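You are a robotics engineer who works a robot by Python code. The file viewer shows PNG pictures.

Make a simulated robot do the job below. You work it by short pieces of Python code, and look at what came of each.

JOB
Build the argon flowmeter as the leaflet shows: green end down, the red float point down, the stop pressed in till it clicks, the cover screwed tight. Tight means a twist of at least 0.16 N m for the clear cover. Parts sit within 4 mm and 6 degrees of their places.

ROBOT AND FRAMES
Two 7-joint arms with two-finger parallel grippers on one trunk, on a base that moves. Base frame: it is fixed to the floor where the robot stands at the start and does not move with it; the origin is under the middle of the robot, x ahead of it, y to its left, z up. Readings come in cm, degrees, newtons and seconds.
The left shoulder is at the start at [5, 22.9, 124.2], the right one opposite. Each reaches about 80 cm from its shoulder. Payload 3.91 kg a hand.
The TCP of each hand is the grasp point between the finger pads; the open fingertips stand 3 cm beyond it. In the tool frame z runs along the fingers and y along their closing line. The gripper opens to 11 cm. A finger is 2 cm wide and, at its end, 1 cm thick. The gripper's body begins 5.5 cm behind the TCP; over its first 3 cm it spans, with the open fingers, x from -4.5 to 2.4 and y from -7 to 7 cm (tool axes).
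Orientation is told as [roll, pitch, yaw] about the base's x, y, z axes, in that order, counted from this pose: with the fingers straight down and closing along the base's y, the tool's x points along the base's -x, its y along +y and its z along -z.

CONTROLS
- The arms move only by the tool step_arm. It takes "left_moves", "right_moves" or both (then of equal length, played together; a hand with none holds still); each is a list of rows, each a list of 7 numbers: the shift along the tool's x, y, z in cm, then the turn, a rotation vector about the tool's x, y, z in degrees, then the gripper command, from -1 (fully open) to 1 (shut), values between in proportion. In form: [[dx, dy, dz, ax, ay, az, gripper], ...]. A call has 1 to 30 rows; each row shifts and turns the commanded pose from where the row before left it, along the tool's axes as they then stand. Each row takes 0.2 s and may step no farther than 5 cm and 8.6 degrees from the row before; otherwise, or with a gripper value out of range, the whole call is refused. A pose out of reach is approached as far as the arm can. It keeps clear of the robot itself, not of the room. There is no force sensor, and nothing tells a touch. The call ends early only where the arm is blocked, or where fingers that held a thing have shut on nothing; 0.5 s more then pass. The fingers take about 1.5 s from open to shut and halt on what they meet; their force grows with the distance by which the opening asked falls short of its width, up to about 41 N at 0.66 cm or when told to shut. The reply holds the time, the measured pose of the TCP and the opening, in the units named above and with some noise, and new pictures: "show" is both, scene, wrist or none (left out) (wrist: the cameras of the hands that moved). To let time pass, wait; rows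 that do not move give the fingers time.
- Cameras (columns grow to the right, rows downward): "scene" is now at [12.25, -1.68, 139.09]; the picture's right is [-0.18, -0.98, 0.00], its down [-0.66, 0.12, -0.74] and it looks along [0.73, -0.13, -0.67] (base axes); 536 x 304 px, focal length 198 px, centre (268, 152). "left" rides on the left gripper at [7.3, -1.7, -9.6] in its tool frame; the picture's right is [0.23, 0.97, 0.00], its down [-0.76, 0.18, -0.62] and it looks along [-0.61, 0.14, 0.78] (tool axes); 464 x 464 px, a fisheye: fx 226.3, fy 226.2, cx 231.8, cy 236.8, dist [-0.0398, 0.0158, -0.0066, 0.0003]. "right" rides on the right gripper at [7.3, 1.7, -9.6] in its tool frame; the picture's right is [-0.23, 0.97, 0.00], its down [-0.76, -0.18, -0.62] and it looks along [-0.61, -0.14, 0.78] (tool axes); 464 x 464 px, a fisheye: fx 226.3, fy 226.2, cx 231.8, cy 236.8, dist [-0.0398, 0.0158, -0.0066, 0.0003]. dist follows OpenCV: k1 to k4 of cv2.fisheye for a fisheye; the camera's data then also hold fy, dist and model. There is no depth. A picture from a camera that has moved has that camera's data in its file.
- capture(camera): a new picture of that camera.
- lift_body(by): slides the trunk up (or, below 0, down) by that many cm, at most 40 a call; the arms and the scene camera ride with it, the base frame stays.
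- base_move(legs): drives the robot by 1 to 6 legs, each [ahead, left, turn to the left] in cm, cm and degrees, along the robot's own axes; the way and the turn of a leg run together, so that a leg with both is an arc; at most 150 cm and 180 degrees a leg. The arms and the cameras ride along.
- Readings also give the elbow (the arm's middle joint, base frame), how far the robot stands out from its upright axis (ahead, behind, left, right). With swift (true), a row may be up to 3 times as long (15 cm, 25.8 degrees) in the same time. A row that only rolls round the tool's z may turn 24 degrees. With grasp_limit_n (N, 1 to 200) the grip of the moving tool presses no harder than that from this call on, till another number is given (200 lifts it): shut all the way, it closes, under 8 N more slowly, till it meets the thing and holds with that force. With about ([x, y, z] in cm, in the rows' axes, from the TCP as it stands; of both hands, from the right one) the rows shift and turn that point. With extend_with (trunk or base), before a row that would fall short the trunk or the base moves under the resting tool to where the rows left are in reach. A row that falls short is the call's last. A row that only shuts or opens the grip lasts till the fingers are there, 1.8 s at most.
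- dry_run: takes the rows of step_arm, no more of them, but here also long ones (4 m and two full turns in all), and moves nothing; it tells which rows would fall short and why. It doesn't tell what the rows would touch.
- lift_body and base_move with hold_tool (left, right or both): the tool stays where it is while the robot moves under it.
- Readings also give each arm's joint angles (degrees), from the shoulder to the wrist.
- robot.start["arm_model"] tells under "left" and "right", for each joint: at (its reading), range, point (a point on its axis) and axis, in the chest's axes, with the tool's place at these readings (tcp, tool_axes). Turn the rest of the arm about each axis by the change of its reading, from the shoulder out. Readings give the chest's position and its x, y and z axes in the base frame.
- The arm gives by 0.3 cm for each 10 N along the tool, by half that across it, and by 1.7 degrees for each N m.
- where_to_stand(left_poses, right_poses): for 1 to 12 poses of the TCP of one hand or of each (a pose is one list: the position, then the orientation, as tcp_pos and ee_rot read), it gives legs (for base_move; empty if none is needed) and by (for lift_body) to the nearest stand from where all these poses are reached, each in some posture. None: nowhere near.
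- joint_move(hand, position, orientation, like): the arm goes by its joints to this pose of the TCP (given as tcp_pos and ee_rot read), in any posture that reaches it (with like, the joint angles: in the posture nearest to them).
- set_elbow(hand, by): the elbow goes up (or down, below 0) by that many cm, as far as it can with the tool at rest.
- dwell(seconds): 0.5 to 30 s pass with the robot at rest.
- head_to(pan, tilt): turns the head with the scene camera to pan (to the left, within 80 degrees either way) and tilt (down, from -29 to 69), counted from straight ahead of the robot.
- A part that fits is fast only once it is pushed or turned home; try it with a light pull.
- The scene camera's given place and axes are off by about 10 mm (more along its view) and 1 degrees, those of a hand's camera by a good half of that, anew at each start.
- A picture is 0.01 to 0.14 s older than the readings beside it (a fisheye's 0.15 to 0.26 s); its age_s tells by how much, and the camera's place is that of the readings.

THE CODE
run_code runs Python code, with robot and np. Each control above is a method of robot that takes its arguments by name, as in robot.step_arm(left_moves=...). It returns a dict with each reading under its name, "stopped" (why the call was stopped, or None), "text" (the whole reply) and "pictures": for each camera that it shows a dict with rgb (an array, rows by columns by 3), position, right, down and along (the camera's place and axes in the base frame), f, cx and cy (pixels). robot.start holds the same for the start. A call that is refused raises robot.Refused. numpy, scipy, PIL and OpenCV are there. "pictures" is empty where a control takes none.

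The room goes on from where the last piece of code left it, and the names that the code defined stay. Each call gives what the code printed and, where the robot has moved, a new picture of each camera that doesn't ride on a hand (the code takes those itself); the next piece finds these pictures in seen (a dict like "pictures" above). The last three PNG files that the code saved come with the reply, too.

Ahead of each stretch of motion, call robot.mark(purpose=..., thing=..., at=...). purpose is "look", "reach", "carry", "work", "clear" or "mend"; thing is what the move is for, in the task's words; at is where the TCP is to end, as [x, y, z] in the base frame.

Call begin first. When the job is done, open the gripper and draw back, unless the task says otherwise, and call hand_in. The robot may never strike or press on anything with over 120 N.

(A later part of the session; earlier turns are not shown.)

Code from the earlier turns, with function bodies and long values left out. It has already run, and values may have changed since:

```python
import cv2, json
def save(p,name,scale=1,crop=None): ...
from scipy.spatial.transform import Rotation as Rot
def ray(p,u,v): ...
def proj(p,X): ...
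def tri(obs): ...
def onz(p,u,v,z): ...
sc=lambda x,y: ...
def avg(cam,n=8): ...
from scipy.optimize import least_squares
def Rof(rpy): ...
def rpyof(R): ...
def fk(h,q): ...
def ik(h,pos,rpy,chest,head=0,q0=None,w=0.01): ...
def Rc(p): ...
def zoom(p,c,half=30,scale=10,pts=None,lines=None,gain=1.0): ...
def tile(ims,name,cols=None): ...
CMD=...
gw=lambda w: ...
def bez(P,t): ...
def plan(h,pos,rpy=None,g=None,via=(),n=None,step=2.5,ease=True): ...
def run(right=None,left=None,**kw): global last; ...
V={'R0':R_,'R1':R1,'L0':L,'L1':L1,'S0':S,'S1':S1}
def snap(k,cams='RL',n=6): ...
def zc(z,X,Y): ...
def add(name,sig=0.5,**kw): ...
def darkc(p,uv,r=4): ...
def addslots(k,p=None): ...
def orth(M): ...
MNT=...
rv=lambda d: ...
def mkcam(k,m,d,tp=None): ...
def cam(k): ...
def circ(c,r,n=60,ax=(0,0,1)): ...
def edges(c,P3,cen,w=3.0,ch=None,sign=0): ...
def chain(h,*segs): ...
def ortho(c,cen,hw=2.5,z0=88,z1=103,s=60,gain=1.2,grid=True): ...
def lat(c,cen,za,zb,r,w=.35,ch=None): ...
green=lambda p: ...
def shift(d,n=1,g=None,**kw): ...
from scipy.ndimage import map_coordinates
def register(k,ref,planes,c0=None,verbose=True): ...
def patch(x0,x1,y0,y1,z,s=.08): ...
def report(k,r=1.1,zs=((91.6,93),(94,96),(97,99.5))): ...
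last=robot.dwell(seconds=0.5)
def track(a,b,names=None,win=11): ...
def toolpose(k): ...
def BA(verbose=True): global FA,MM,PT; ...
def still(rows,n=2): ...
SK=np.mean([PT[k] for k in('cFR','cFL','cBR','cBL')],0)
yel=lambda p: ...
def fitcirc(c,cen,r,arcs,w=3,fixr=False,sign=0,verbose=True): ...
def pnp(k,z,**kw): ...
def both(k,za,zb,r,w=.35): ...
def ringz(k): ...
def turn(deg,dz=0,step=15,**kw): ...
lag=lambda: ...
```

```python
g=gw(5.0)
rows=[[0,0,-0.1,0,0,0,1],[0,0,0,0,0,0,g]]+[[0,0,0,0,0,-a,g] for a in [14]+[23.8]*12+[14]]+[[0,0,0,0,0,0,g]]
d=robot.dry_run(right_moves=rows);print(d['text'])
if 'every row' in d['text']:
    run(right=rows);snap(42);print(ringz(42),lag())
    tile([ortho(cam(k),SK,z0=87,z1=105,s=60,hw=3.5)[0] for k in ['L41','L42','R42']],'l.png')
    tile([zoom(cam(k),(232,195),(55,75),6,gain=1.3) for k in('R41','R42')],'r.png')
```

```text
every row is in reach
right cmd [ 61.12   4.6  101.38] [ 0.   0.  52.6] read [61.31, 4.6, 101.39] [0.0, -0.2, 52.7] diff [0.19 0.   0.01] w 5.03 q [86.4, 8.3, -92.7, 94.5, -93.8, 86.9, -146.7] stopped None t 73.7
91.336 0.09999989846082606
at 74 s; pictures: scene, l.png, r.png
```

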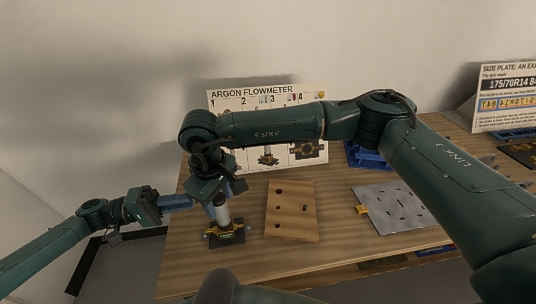

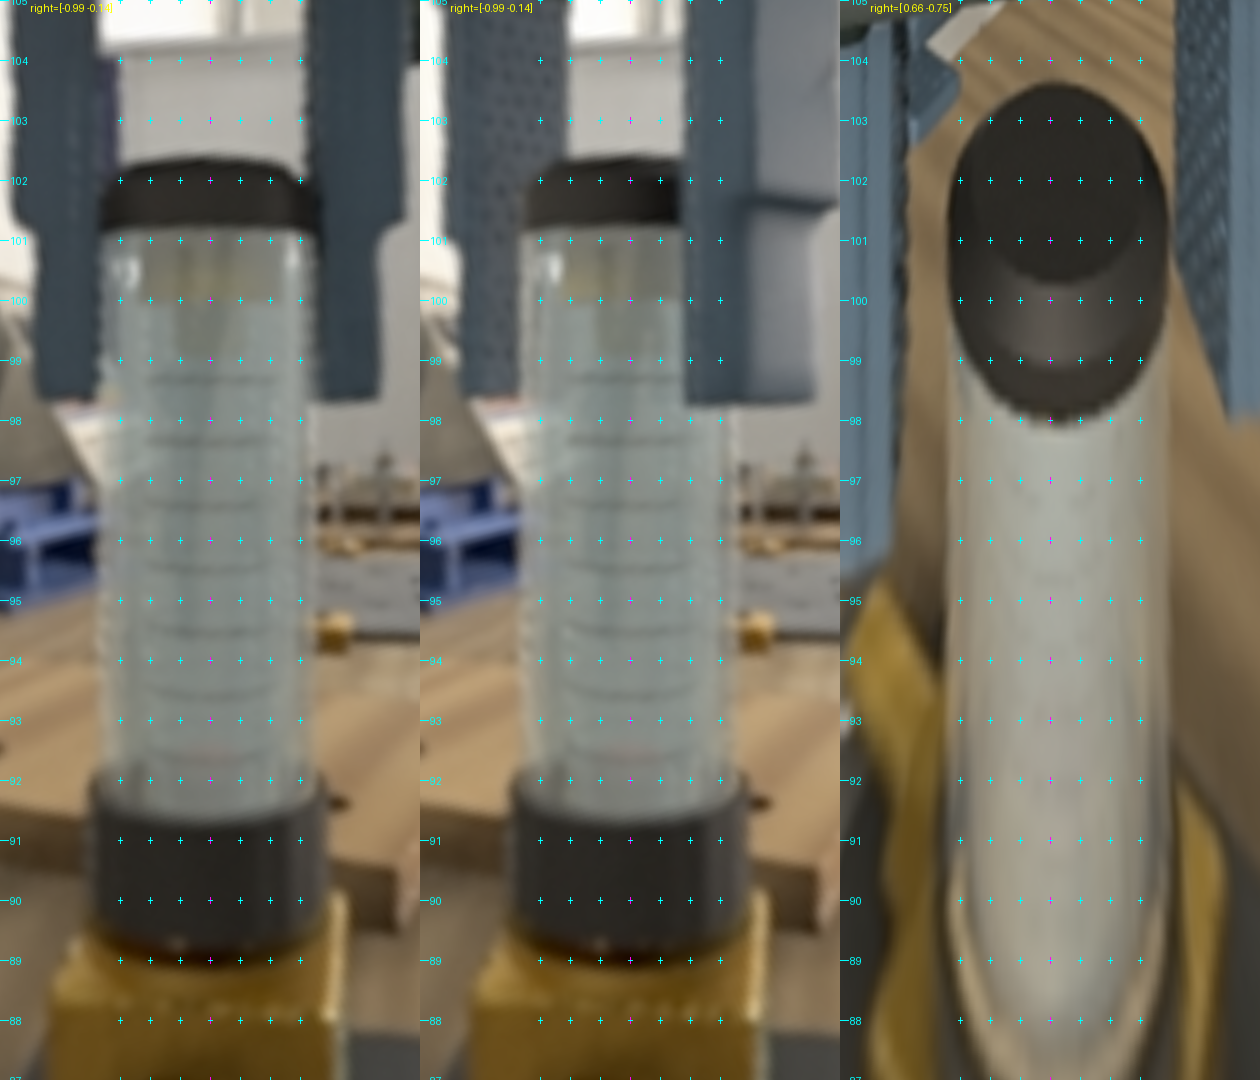

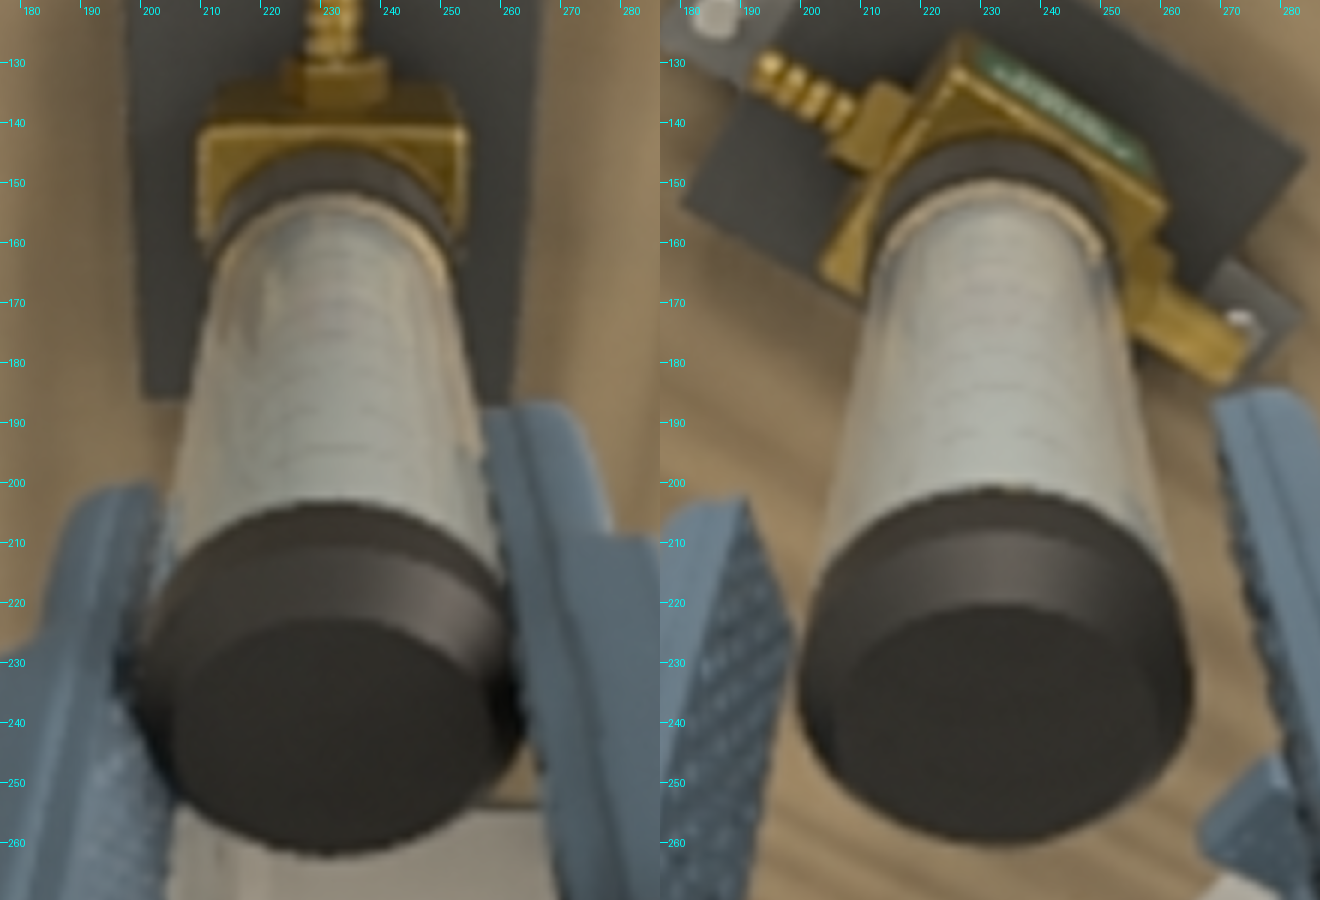

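```python
run(right=still(plan('right',[61.05,4.6,101.36],g=gw(4.4),n=1)+[[0,0,0,0,0,0,1]],1),grasp_limit_n=20)
k=43;tot=0
for i in range(5):
    turn(60,0.1 if i==0 else 0.02,8.5);tot+=60;snap(k);print(tot,'ringz',ringz(k));k+=1
    if lag()>=0.55 or last['stopped']: break
tile([ortho(cam(j),SK,z0=87,z1=105,s=60,hw=3)[0] for j in ['L42','L%d'%(k-1)]]+[zoom(cam('R%d'%(k-1)),(232,185),(36,90),5,gain=1.3)],'l.png')
```

```text
right cmd [ 61.05   4.6  101.36] [ 0.   0.  52.6] read [61.13, 4.72, 101.34] [0.1, -0.1, 52.6] diff [ 0.08  0.12 -0.02] w 3.53 q [86.4, 8.2, -92.8, 94.7, -93.9, 86.9, -146.2] stopped None t 75.1
right cmd [ 61.05   4.6  101.26] [ 0.   0.  -7.4] read [61.13, 4.68, 101.49] [0.0, -0.2, -7.5] diff [0.08 0.08 0.23] w 3.53 q [85.2, 8.3, -91.6, 94.9, -95.1, 88.1, -86.0] stopped None t 77.2
lag about tool axes [-0.   0.2 -0.1]
60 ringz 91.312
right cmd [ 61.05   4.6  101.24] [  0.    0.  -67.4] read [61.08, 4.64, 101.36] [0.0, -0.1, -67.6] diff [0.03 0.04 0.12] w 3.53 q [83.8, 8.3, -90.1, 94.7, -96.4, 89.8, -26.2] stopped None t 79.1
lag about tool axes [-0.   0.1 -0.2]
120 ringz 91.292
right cmd [ 61.05   4.6  101.22] [   0.     0.  -127.4] read [61.08, 4.55, 101.29] [0.0, -0.2, -127.5] diff [ 0.03 -0.05  0.07] w 3.53 q [80.9, 8.2, -87.1, 94.7, -98.9, 92.5, 33.4] stopped None t 81.0
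lag about tool axes [-0.   0.2 -0.1]
180 ringz 91.229
right cmd [ 61.05   4.6  101.2 ] [  0.    0.  172.6] read [60.96, 4.61, 101.31] [0.1, -0.1, 172.4] diff [-0.09  0.01  0.11] w 3.53 q [78.3, 8.0, -84.4, 94.7, -101.1, 94.9, 93.0] stopped None t 83.0
lag about tool axes [ 0.1  0.1 -0.2]
240 ringz 91.227
right cmd [ 61.05   4.6  101.18] [  0.    0.  112.6] read [61.0, 4.65, 101.28] [0.0, -0.2, 112.6] diff [-0.05  0.05  0.1 ] w 3.53 q [75.1, 7.7, -80.9, 94.9, -104.1, 97.9, 152.1] stopped None t 84.9
lag about tool axes [-0.   0.2 -0. ]
300 ringz 91.216
at 85 s; pictures: scene, l.png
```

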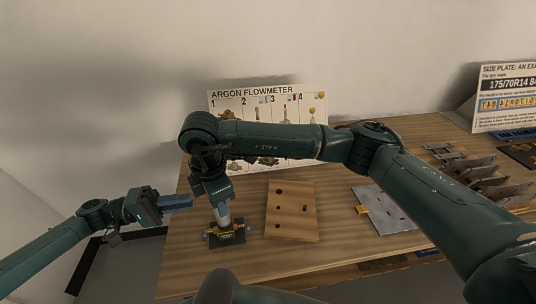

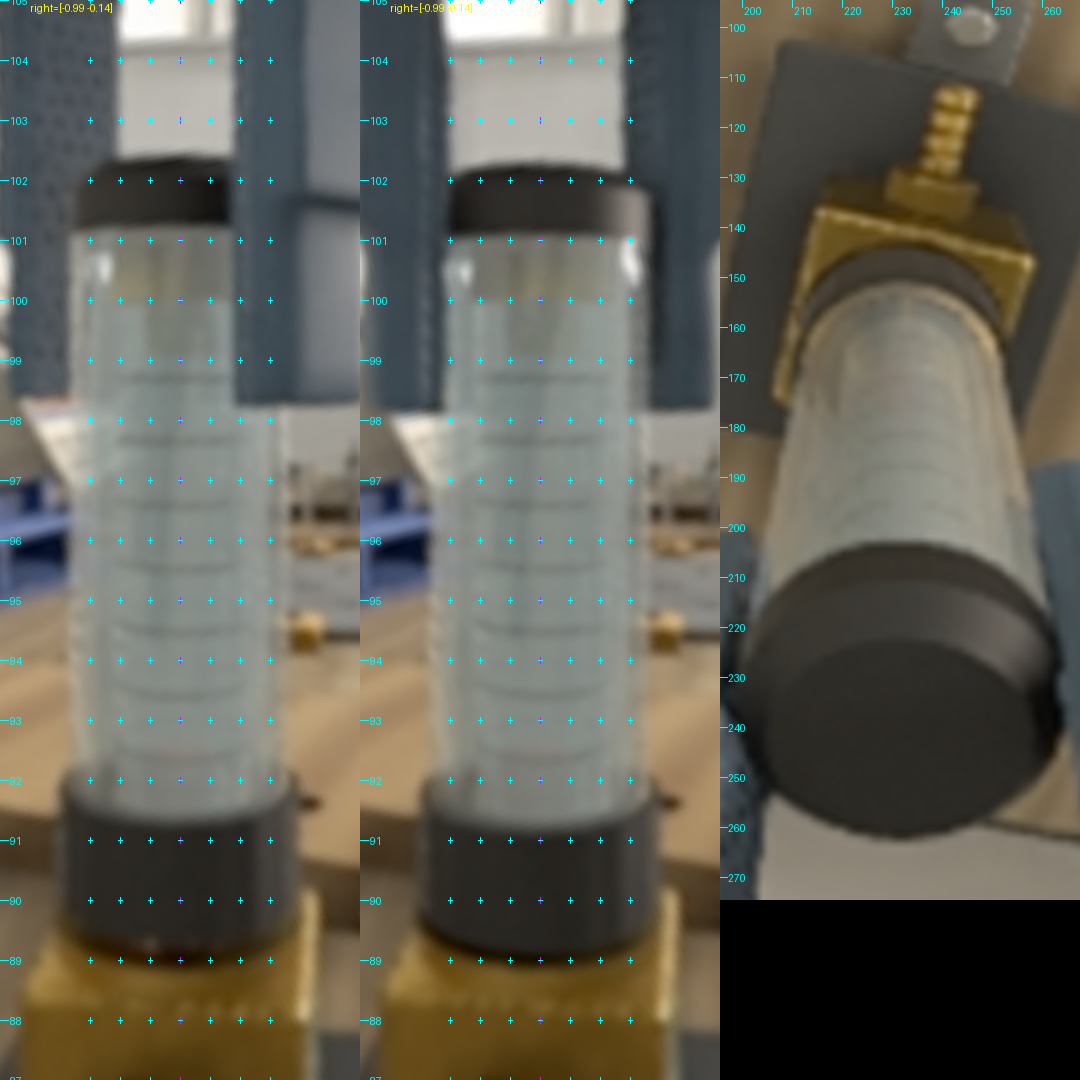

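```python
def cylprof(k,r,za,zb,amax=55):
    c=cam('L%d'%k);d=c['position'][:2]-SK[:2];a0=np.arctan2(d[1],d[0]);a=a0+np.radians(np.linspace(-amax,amax,80));z=np.arange(za,zb,.005)
    X=np.stack(np.broadcast_arrays(SK[0]+.035+r*np.cos(a)[None],SK[1]+r*np.sin(a)[None],z[:,None]),-1);U=proj(c,X)
    im=np.stack([map_coordinates(np.asarray(c['rgb'],float)[...,i],[U[...,1],U[...,0]],order=3) for i in range(3)],-1);return z,im
def edgez(k,r,za,zb,sg,amax=55):
    z,im=cylprof(k,r,za,zb,amax);g=sg*np.gradient(im.mean((1,2)));w=np.clip(g-.35*g.max(),0,None);return round(float((z*w).sum()/w.sum()),3)
ang={37:0,38:120,39:240,40:288,41:327,42:327,43:387,44:447,45:507,46:567,47:627}
for k,a in ang.items(): print(k,a,edgez(k,1.8,91.4,92.6,1),edgez(k,1.8,100.6,101.5,-1,12),edgez(k,1.4,101.8,102.7,1,12))
tile([ortho(cam(j),SK,z0=87.5,z1=93,s=90,hw=2.8,gain=1.7)[0] for j in ['L29','L37','L42','L45','L46','L47']],'l.png',3)
```

```text
37 0 92.104 101.132 102.278
38 120 92.061 101.088 102.25
39 240 92.021 101.057 101.82
40 288 91.998 101.017 102.168
41 327 91.991 100.996 102.157
42 327 91.997 101.02 102.175
43 387 91.969 100.919 102.34
44 447 91.948 100.973 102.14
45 507 91.892 100.927 102.082
46 567 91.886 100.818 102.12
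47 627 91.887 100.892 102.054
at 85 s; pictures: l.png
```

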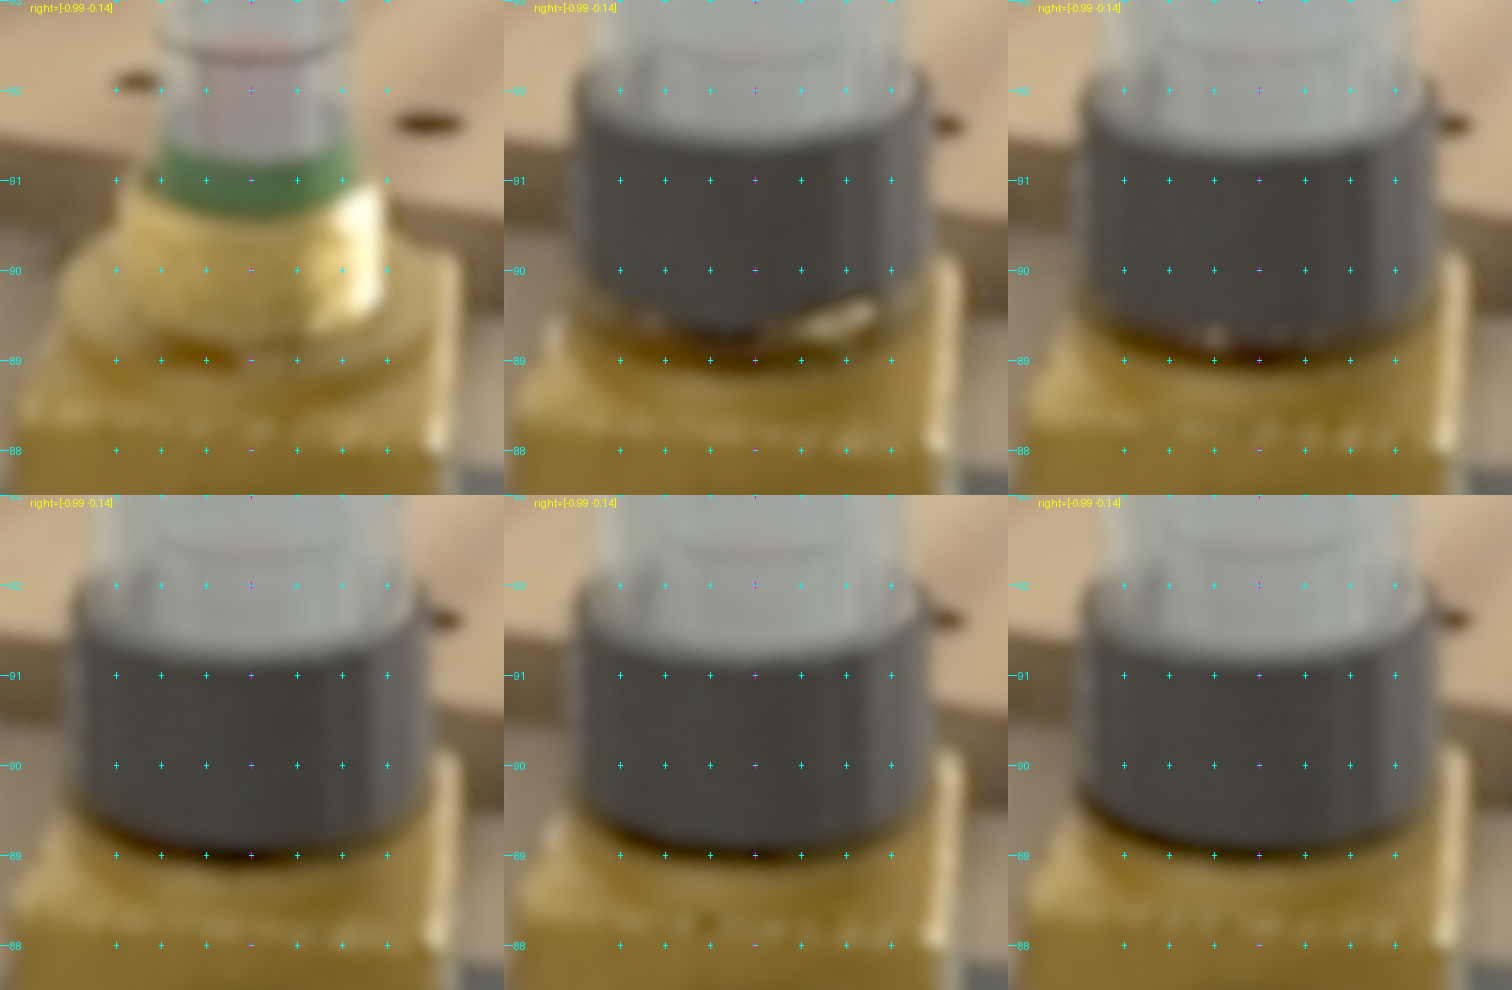

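```python
def bgshift(k,ref=37):
    # static brass block and plate in the side camera
    a=np.asarray(V['L%d'%ref]['rgb'],np.float32).mean(2);b=np.asarray(V['L%d'%k]['rgb'],np.float32).mean(2)
    hp=lambda x:cv2.GaussianBlur(np.log(x+10),(0,0),.8)-cv2.GaussianBlur(np.log(x+10),(0,0),4)
    a,b=hp(a),hp(b);o=[]
    for (x0,x1,y0,y1) in [(250,290,72,100),(340,408,115,220)]:
        yy,xx=np.mgrid[y0:y1,x0:x1];A=a[yy,xx]
        s=least_squares(lambda d:(map_coordinates(b,[yy+d[1]-1,xx+d[0]-1],order=3)-A).ravel(),[1,1],diff_step=.01,loss='soft_l1',f_scale=.02);o.append(s.x-1)
    return np.array(o)
def height(k):
    s=bgshift(k);c=cam('L%d'%k);X=SK+[0,1.8,1];J=(proj(c,X+[0,0,.1])-proj(c,X))/.1
    return round(edgez(k,1.8,91.4,92.6,1)-s.mean(0)@J/(J@J),3),s.round(2).tolist()
for k,a in ang.items(): print(k,a,height(k),V['L%d'%k]['read']['left_tcp_pos'])
```

```text
37 0 (np.float64(92.104), [[0.0, 0.0], [0.0, 0.0]]) [65.02, 15.0, 96.92]
38 120 (np.float64(92.056), [[0.0, -0.03], [-0.04, -0.23]]) [65.04, 14.98, 96.93]
39 240 (np.float64(92.017), [[-0.01, -0.03], [0.01, -0.25]]) [65.02, 14.99, 96.94]
40 288 (np.float64(91.995), [[0.03, 0.0], [-0.05, -0.16]]) [65.02, 15.01, 96.94]
41 327 (np.float64(91.982), [[0.04, 0.0], [-0.17, -0.22]]) [65.05, 15.04, 96.91]
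42 327 (np.float64(91.987), [[0.01, -0.04], [-0.08, -0.48]]) [65.06, 15.01, 96.9]
43 387 (np.float64(91.961), [[-0.02, -0.04], [0.02, -0.51]]) [65.01, 14.98, 97.05]
44 447 (np.float64(91.935), [[-0.06, -0.06], [-0.04, -0.58]]) [64.98, 14.94, 97.07]
45 507 (np.float64(91.894), [[-0.04, -0.05], [0.19, -0.29]]) [64.98, 14.95, 97.07]
46 567 (np.float64(91.878), [[0.02, -0.02], [-0.13, -0.23]]) [64.97, 14.98, 97.08]
47 627 (np.float64(91.87), [[0.05, -0.03], [-0.24, -0.61]]) [65.01, 15.02, 97.06]
at 85 s; pictures: none, as the robot has not moved
```

```python
g=gw(5.0)
rows=[[0,0,-0.08,0,0,0,1],[0,0,0,0,0,0,g]]+[[0,0,0,0,0,-a,g] for a in [14]+[23.8]*10+[14]]+[[0,0,0,0,0,0,g],[0,0,0,0,0,0,1],[0,0,0,0,0,0,1]]
run(right=rows,grasp_limit_n=20);snap(48);print(height(48),lag())
k=49;tot=0
for i in range(2):
    turn(51,0.08 if i==0 else 0.02,8.5);tot+=51;snap(k);print(tot,'height',height(k));k+=1
    if lag()>=0.5 or last['stopped']: break
tile([ortho(cam(j),SK,z0=87.5,z1=93,s=90,hw=2.8,gain=1.7)[0] for j in ['L48','L%d'%(k-1)]],'l.png')
```

```text
right cmd [ 61.05   4.6  101.26] [ 0.   0.  18.6] read [61.19, 4.63, 101.43] [0.0, -0.1, 18.8] diff [0.14 0.03 0.17] w 3.46 q [85.6, 8.2, -92.2, 94.7, -94.7, 87.5, -112.4] stopped None t 89.7
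(np.float64(91.853), [[0.0, -0.04], [-0.08, -0.48]]) 0.19999994923035724
right cmd [ 61.05   4.6  101.18] [  0.    0.  -32.4] read [61.19, 4.59, 101.41] [-0.1, -0.1, -32.4] diff [ 0.14 -0.01  0.23] w 3.46 q [84.5, 8.3, -91.0, 94.7, -95.7, 88.7, -61.3] stopped None t 91.3
lag about tool axes [-0.1  0.1 -0. ]
51 height (np.float64(91.831), [[-0.04, -0.06], [-0.04, -0.41]])
right cmd [ 61.05   4.6  101.16] [  0.    0.  -83.4] read [61.07, 4.52, 101.32] [0.0, -0.2, -83.7] diff [ 0.02 -0.08  0.16] w 3.46 q [83.1, 8.2, -89.6, 94.6, -96.9, 90.1, -10.1] stopped None t 93.1
lag about tool axes [-0.001  0.2   -0.3  ]
102 height (np.float64(91.798), [[-0.08, -0.02], [0.25, -0.07]])
at 93 s; pictures: scene, l.png
```

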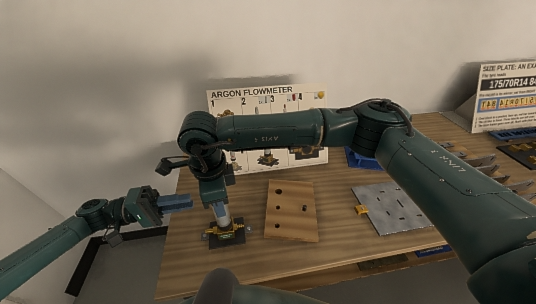

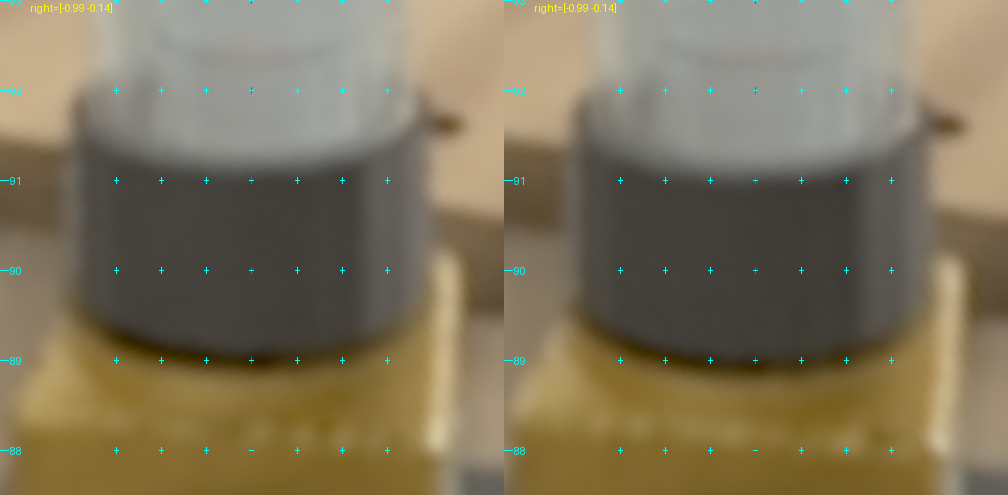

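```python
for i in range(3):
    turn(58,0.025,8.5);tot+=58;snap(k);print(tot,'height',height(k));k+=1
    if lag()>=0.45 or last['stopped']: break
tile([ortho(cam(j),SK,z0=87.5,z1=93,s=90,hw=2.8,gain=1.7)[0] for j in ['L50','L%d'%(k-1)]],'l.png')
```

```text
right cmd [ 61.05   4.6  101.14] [   0.     0.  -141.4] read [61.03, 4.54, 101.29] [0.1, -0.2, -141.7] diff [-0.02 -0.06  0.15] w 3.46 q [80.3, 8.1, -86.7, 94.7, -99.3, 92.9, 47.5] stopped None t 94.8
lag about tool axes [ 0.099  0.2   -0.3  ]
160 height (np.float64(91.788), [[-0.03, -0.05], [0.03, -0.34]])
right cmd [ 61.05   4.6  101.11] [  0.    0.  160.6] read [61.03, 4.57, 101.27] [0.1, 0.0, 160.3] diff [-0.02 -0.03  0.16] w 3.46 q [77.7, 8.0, -83.9, 94.7, -101.6, 95.3, 104.9] stopped None t 96.5
lag about tool axes [ 0.1  0.  -0.3]
218 height (np.float64(91.772), [[0.02, -0.03], [-0.11, -0.47]])
right cmd [ 61.05   4.6  101.08] [  0.    0.  102.6] read [61.09, 4.64, 101.29] [0.1, -0.2, 102.4] diff [0.04 0.04 0.21] w 3.46 q [74.5, 7.6, -80.4, 94.6, -104.7, 98.4, 162.0] stopped None t 98.2
lag about tool axes [ 0.1  0.2 -0.2]
276 height (np.float64(91.745), [[0.0, -0.05], [-0.08, -0.61]])
at 98 s; pictures: scene, l.png
```

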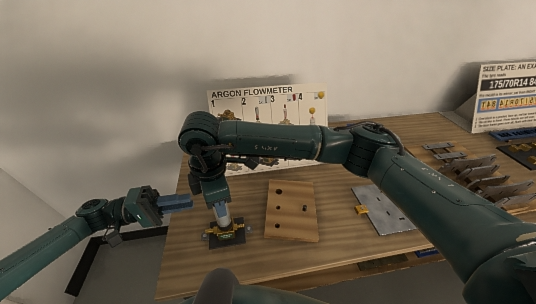

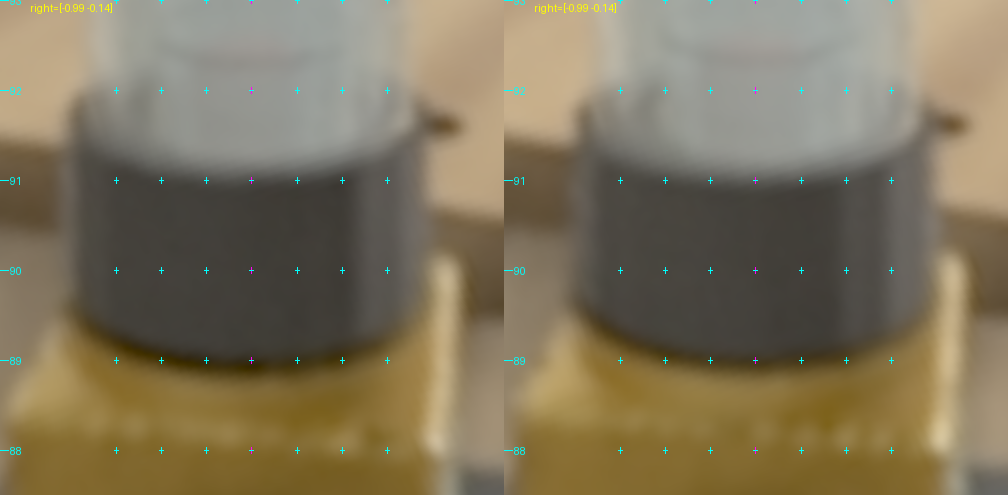

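```python
rows=[[0,0,-0.12,0,0,0,1],[0,0,0,0,0,0,g]]+[[0,0,0,0,0,-a,g] for a in [14]+[23.8]*9+[14]]+[[0,0,0,0,0,0,g],[0,0,0,0,0,0,1],[0,0,0,0,0,0,1]]
run(right=rows,grasp_limit_n=20);snap(k);print(k,height(k),lag());k+=1;tot=0
for i in range(3):
    turn(34,0.05 if i==0 else 0.01,8.5);tot+=34;snap(k);print(k,tot,'height',height(k));k+=1
    if lag()>=0.4 or last['stopped']: break
tile([ortho(cam(j),SK,z0=87.5,z1=93,s=90,hw=2.8,gain=1.7)[0] for j in ['L54','L%d'%(k-1)]],'l.png')
```

```text
right cmd [ 61.05   4.6  101.2 ] [  0.    0.  -15.2] read [61.0, 4.63, 101.52] [-0.1, 0.0, -15.0] diff [-0.05  0.03  0.32] w 3.5 q [84.9, 8.3, -91.3, 95.0, -95.4, 88.4, -78.4] stopped None t 102.4
54 (np.float64(91.737), [[0.0, -0.04], [-0.1, -0.47]]) 0.1999999492303226
right cmd [ 61.05   4.6  101.15] [  0.    0.  -49.2] read [61.02, 4.66, 101.5] [0.0, -0.2, -49.4] diff [-0.03  0.06  0.35] w 3.5 q [84.0, 8.1, -90.4, 94.8, -96.1, 89.4, -44.3] stopped None t 103.8
lag about tool axes [-0.   0.2 -0.2]
55 34 height (np.float64(91.717), [[0.03, 0.01], [-0.04, -0.09]])
right cmd [ 61.05   4.6  101.14] [  0.    0.  -83.2] read [61.04, 4.68, 101.49] [0.0, -0.1, -83.5] diff [-0.01  0.08  0.35] w 3.5 q [83.1, 8.1, -89.4, 94.7, -96.9, 90.4, -10.2] stopped None t 105.0
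lag about tool axes [-0.   0.1 -0.3]
56 68 height (np.float64(91.71), [[-0.01, -0.04], [-0.13, -0.53]])
right cmd [ 61.05   4.6  101.13] [   0.     0.  -117.2] read [61.13, 4.75, 101.3] [0.0, -0.2, -117.2] diff [0.08 0.15 0.17] w 3.5 q [82.0, 8.1, -88.3, 94.5, -97.8, 91.4, 23.0] stopped None t 106.1
lag about tool axes [-0.   0.2 -0. ]
57 102 height (np.float64(91.692), [[-0.02, -0.04], [-0.06, -0.43]])
at 106 s; pictures: scene, l.png
```

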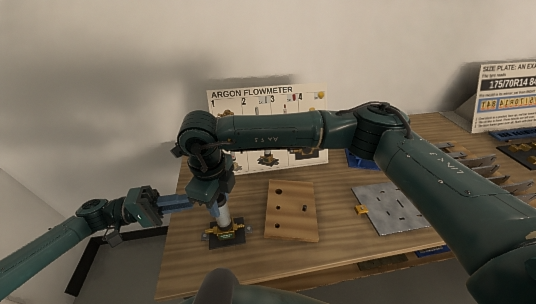

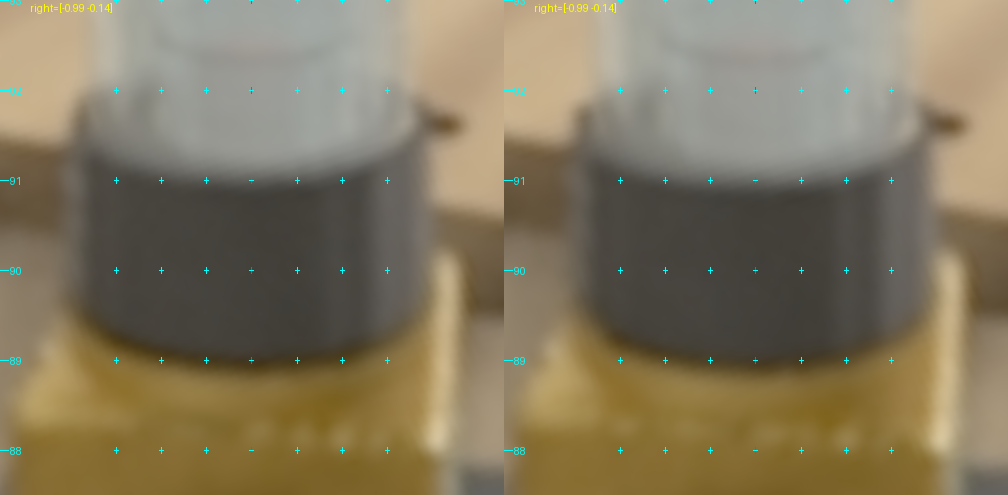

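```python
for i in range(4):
    turn(34,0.01,8.5);tot+=34;snap(k);print(k,tot,'height',height(k));k+=1
    if lag()>=0.4 or last['stopped']: break
tile([ortho(cam(j),SK,z0=87.5,z1=93,s=90,hw=2.8,gain=1.7)[0] for j in ['L57','L%d'%(k-1)]],'l.png')
```

```text
right cmd [ 61.05   4.6  101.12] [   0.     0.  -151.2] read [61.15, 4.72, 101.29] [0.0, -0.2, -151.5] diff [0.1  0.12 0.17] w 3.5 q [80.8, 8.1, -86.9, 94.6, -98.9, 92.6, 57.2] stopped None t 107.2
lag about tool axes [-0.001  0.2   -0.3  ]
58 136 height (np.float64(91.682), [[-0.0, -0.05], [-0.02, -0.69]])
right cmd [ 61.05   4.6  101.11] [  0.    0.  174.8] read [61.11, 4.72, 101.36] [0.0, -0.2, 175.0] diff [0.06 0.12 0.25] w 3.5 q [78.5, 8.1, -84.5, 94.7, -100.9, 94.7, 90.3] stopped None t 108.3
lag about tool axes [0.  0.2 0.2]
59 170 height (np.float64(91.658), [[-0.03, -0.06], [-0.12, -0.76]])
right cmd [ 61.05   4.6  101.1 ] [  0.    0.  140.8] read [61.01, 4.63, 101.4] [0.0, -0.2, 141.3] diff [-0.04  0.03  0.3 ] w 3.49 q [76.9, 7.9, -82.7, 94.9, -102.5, 96.2, 123.9] stopped None t 109.4
lag about tool axes [0.001 0.2   0.5  ]
60 204 height (np.float64(91.65), [[0.04, -0.03], [0.01, -0.38]])
at 109 s; pictures: scene, l.png
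```

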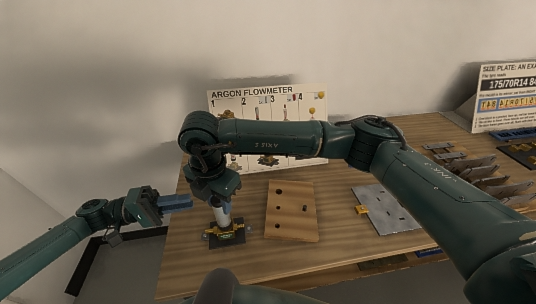

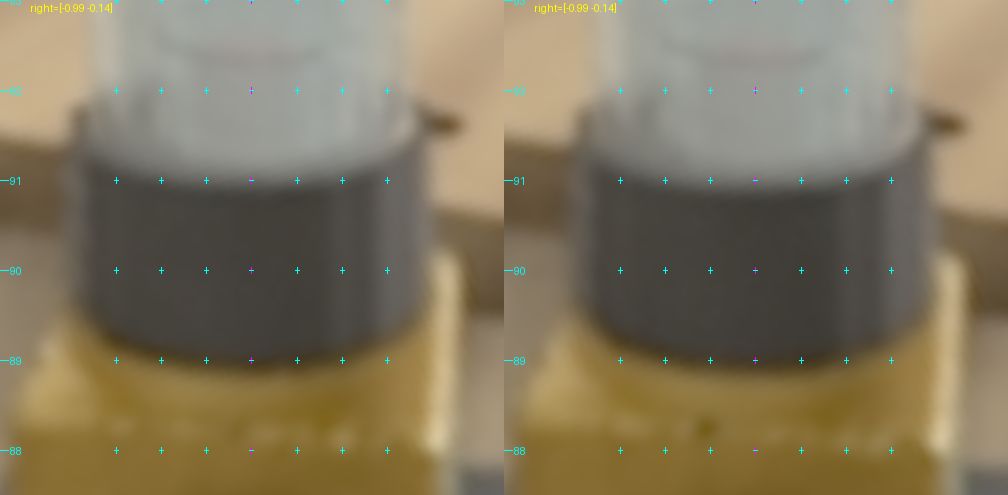

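```python
turn(17,0,8.5);snap(k);print(k,'height',height(k));k+=1
for j in range(43,k):
    p=V['R%d'%j];Rr=Rc(p)@MNT['R'][1].T
    print(j,Rot.from_matrix(Rr.T@p['cmd']['right'][1]).as_rotvec(degrees=True)[2].round(2),Rot.from_matrix(Rof(p['read']['right_ee_rot']).T@p['cmd']['right'][1]).as_rotvec(degrees=True)[2].round(2),p['read']['right_width'])
tile([ortho(cam(j),SK,z0=87,z1=105,s=60,hw=3)[0] for j in ['L60','L61']]+[zoom(cam('R61'),(232,185),(36,90),5,gain=1.3)],'l.png')
```

```text
right cmd [ 61.05   4.6  101.1 ] [  0.    0.  123.8] read [61.05, 4.61, 101.4] [0.0, -0.2, 124.5] diff [0.   0.01 0.3 ] w 3.55 q [76.0, 7.9, -81.8, 94.9, -103.3, 97.1, 140.4] stopped None t 110.1
lag about tool axes [0.001 0.2   0.7  ]
61 height (np.float64(91.648), [[-0.02, -0.04], [-0.02, -0.32]])
43 -0.24 -0.1 3.53
44 -0.19 -0.2 3.53
45 -0.25 -0.1 3.53
46 -0.26 -0.2 3.53
47 -0.18 -0.0 3.53
48 0.04 0.2 3.46
49 -0.1 -0.0 3.46
50 -0.44 -0.3 3.46
51 -0.34 -0.3 3.46
52 -0.3 -0.3 3.46
53 -0.37 -0.2 3.46
54 0.07 0.2 3.5
55 -0.18 -0.2 3.5
56 -0.41 -0.3 3.5
57 0.02 -0.0 3.5
58 -0.37 -0.3 3.5
59 0.09 0.2 3.5
60 0.33 0.5 3.49
61 0.6 0.7 3.55
at 110 s; pictures: scene, l.png
```

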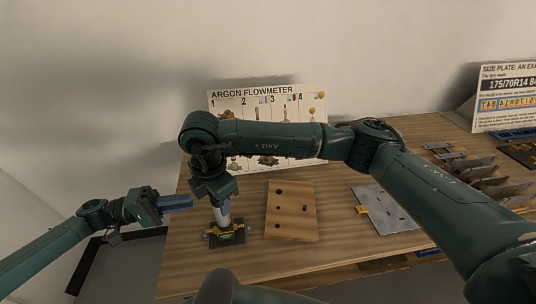

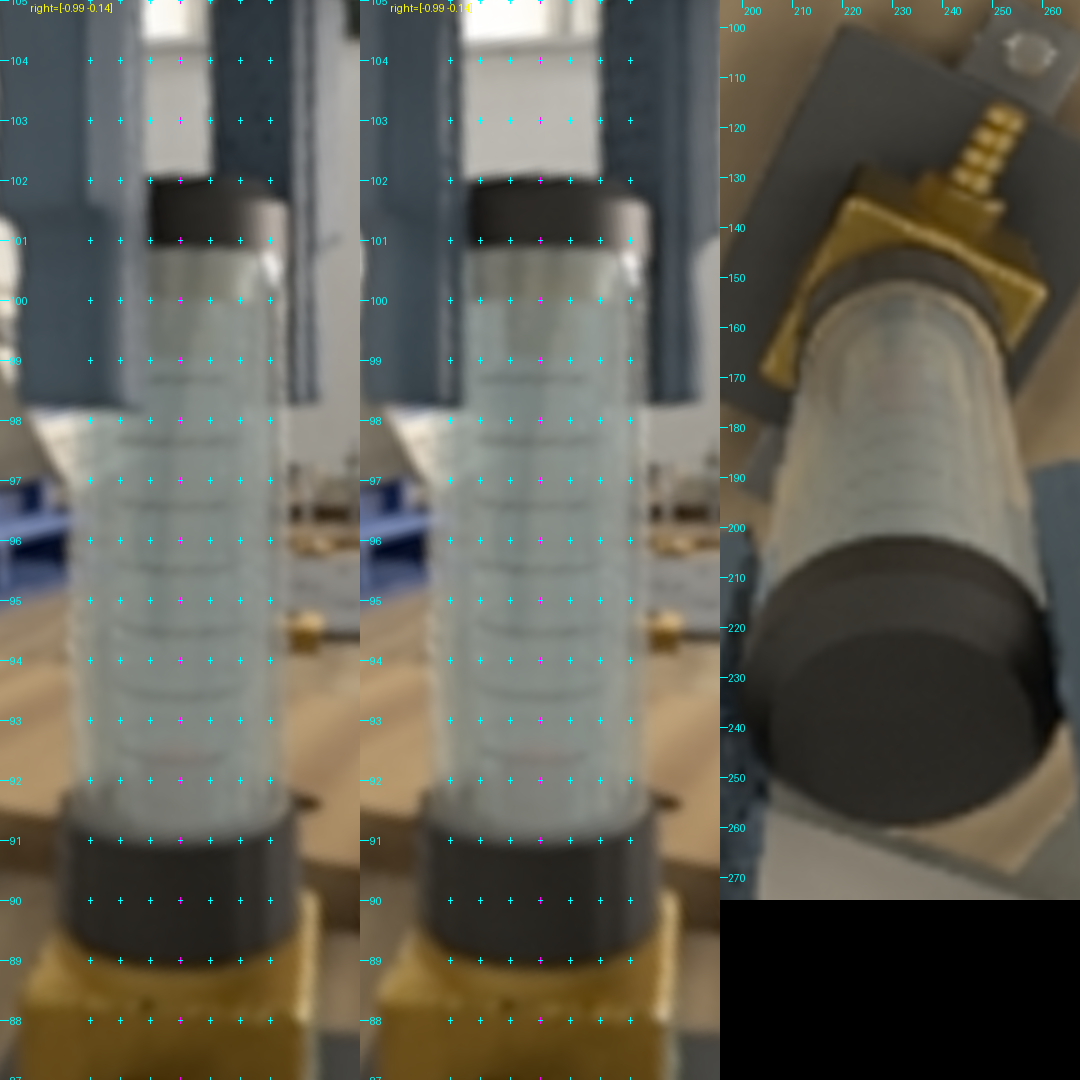

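```python
robot.mark(purpose="clear",thing="clear cover",at=[56,-8,115])
g=gw(7)
run(right=[[0,0,-0.25,0,0,0,g]])
rr=chain('right',dict(pos=[61.05,4.6,106.5],n=3,ease=False),dict(pos=[56,-8,115],rpy=[0,0,140],via=[[61.05,4.6,113]],n=7))
lr=plan('left',[62,24,101],g=gw(7),n=len(rr))
d=robot.dry_run(right_moves=rr,left_moves=lr);print(d['text'])
if 'every row' in d['text']:
    run(right=still(rr),left=still(lr),grasp_limit_n=200)
    snap(70,'RLS')
    c=mkcam('L70',MM['L'],np.zeros(6))
    tile([ortho(c,SK,z0=83,z1=105,s=45,hw=6,grid=False)[0],zoom(V['S70'],(262,175),(85,90),5.5)],'l.png')
    save(V['R70'],'r.png',2)
```

```text
right cmd [ 61.05   4.6  101.35] [  0.    0.  123.8] read [61.23, 4.63, 101.54] [0.0, -0.2, 123.8] diff [0.18 0.03 0.19] w 6.94 q [76.1, 7.9, -81.5, 94.9, -103.2, 97.3, 141.0] stopped None t 110.8
every row is in reach
right cmd [ 56.  -8. 115.] [  0.   0. 140.] read [56.08, -8.05, 115.12] [-0.1, -0.1, 139.8] diff [ 0.08 -0.05  0.12] w 6.94 q [98.5, 32.3, -79.1, 118.9, -76.1, 99.7, 128.4] stopped None t 113.7
left cmd [ 62.  24. 101.] [-90.   0.   0.] read [61.99, 24.0, 100.93] [-90.0, 0.0, 0.2] diff [-0.01  0.   -0.07] w 7.01 q [12.6, 53.7, -23.2, 88.4, 146.2, -77.4, -7.3] stopped None t 113.7
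at 114 s; pictures: scene, l.png, r.png
```

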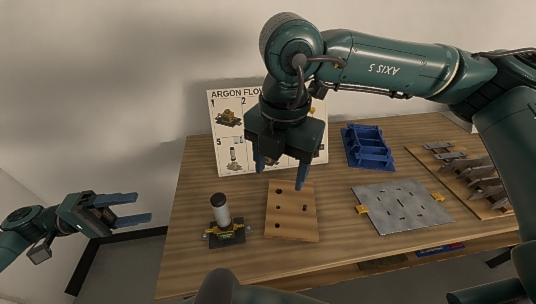

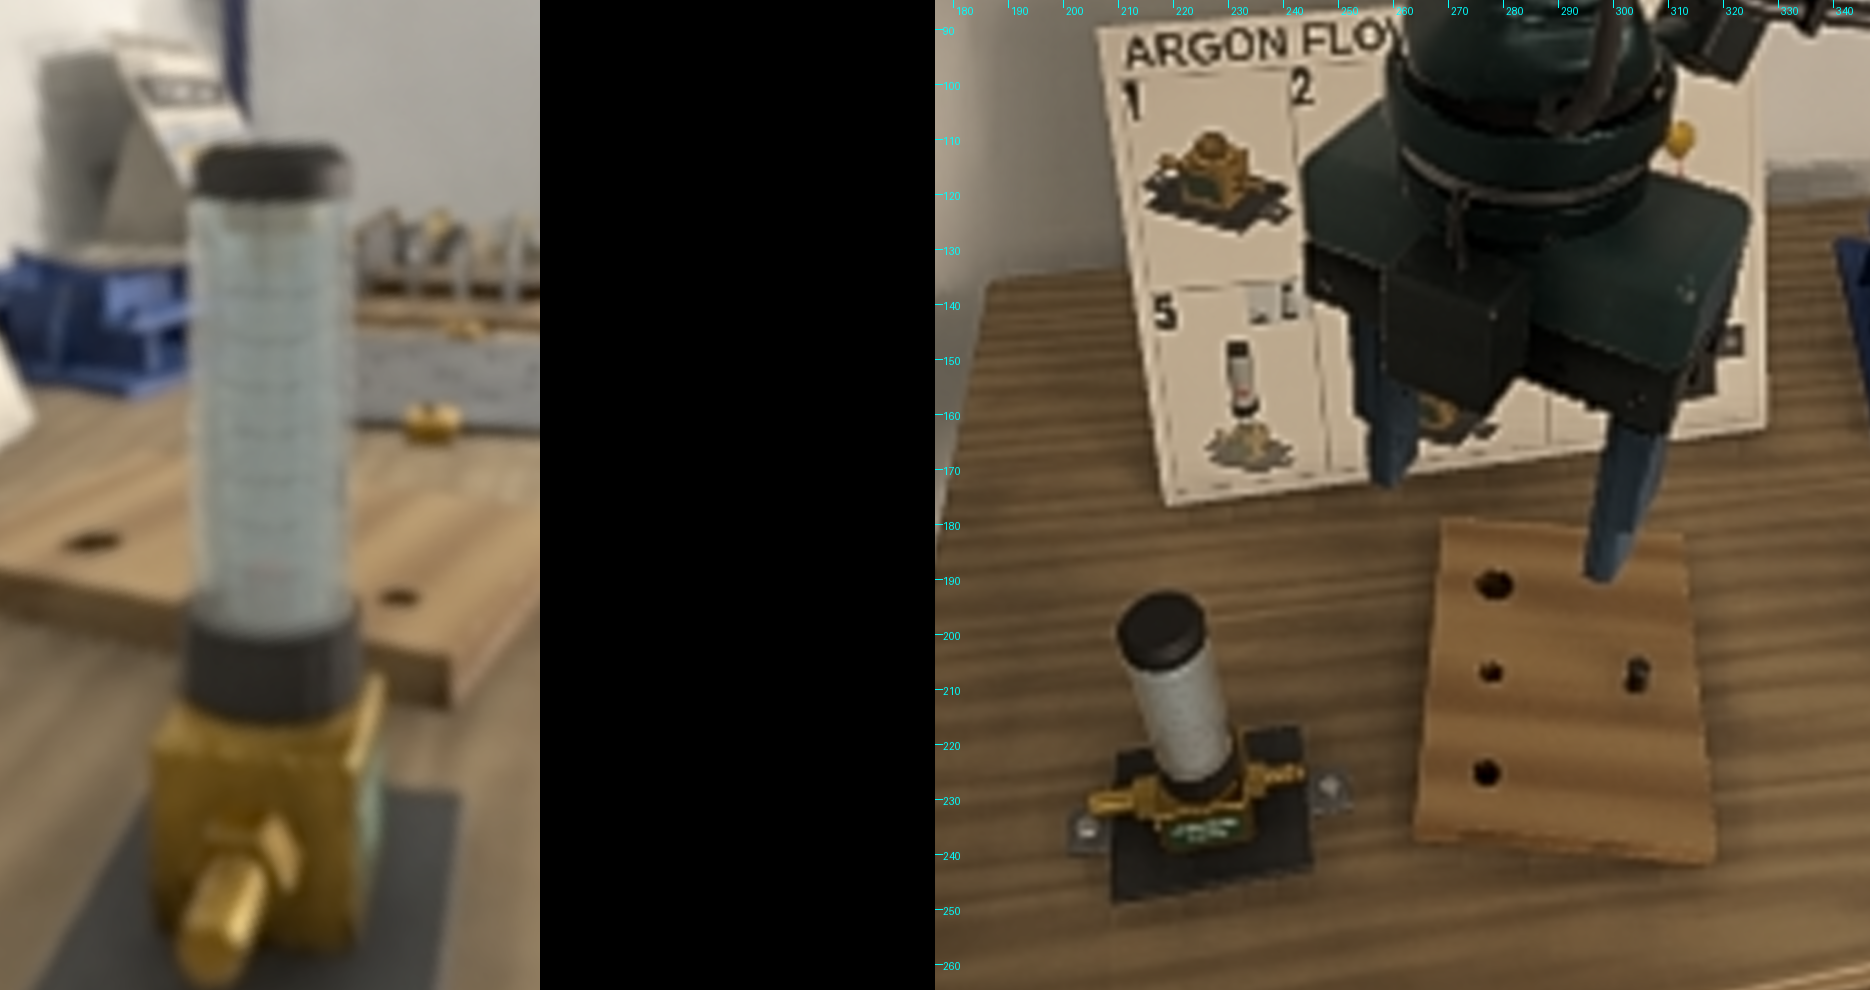

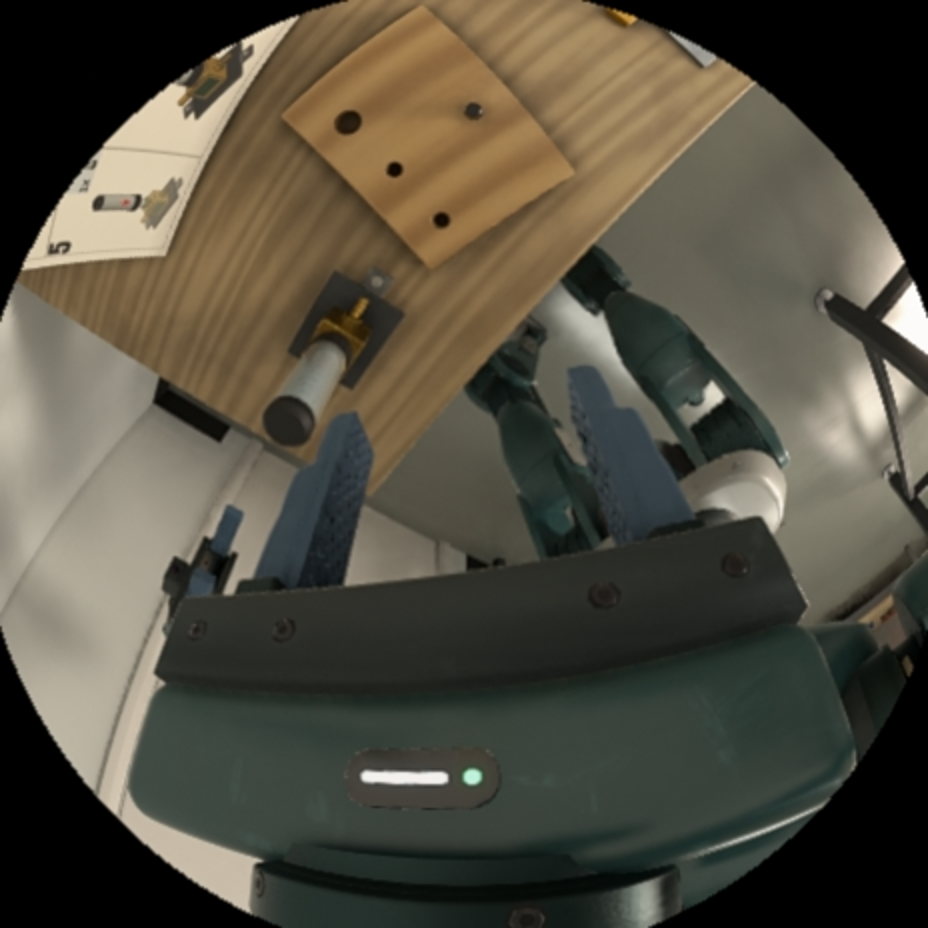

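Request:
hand_in()

```text
Handed in.
```

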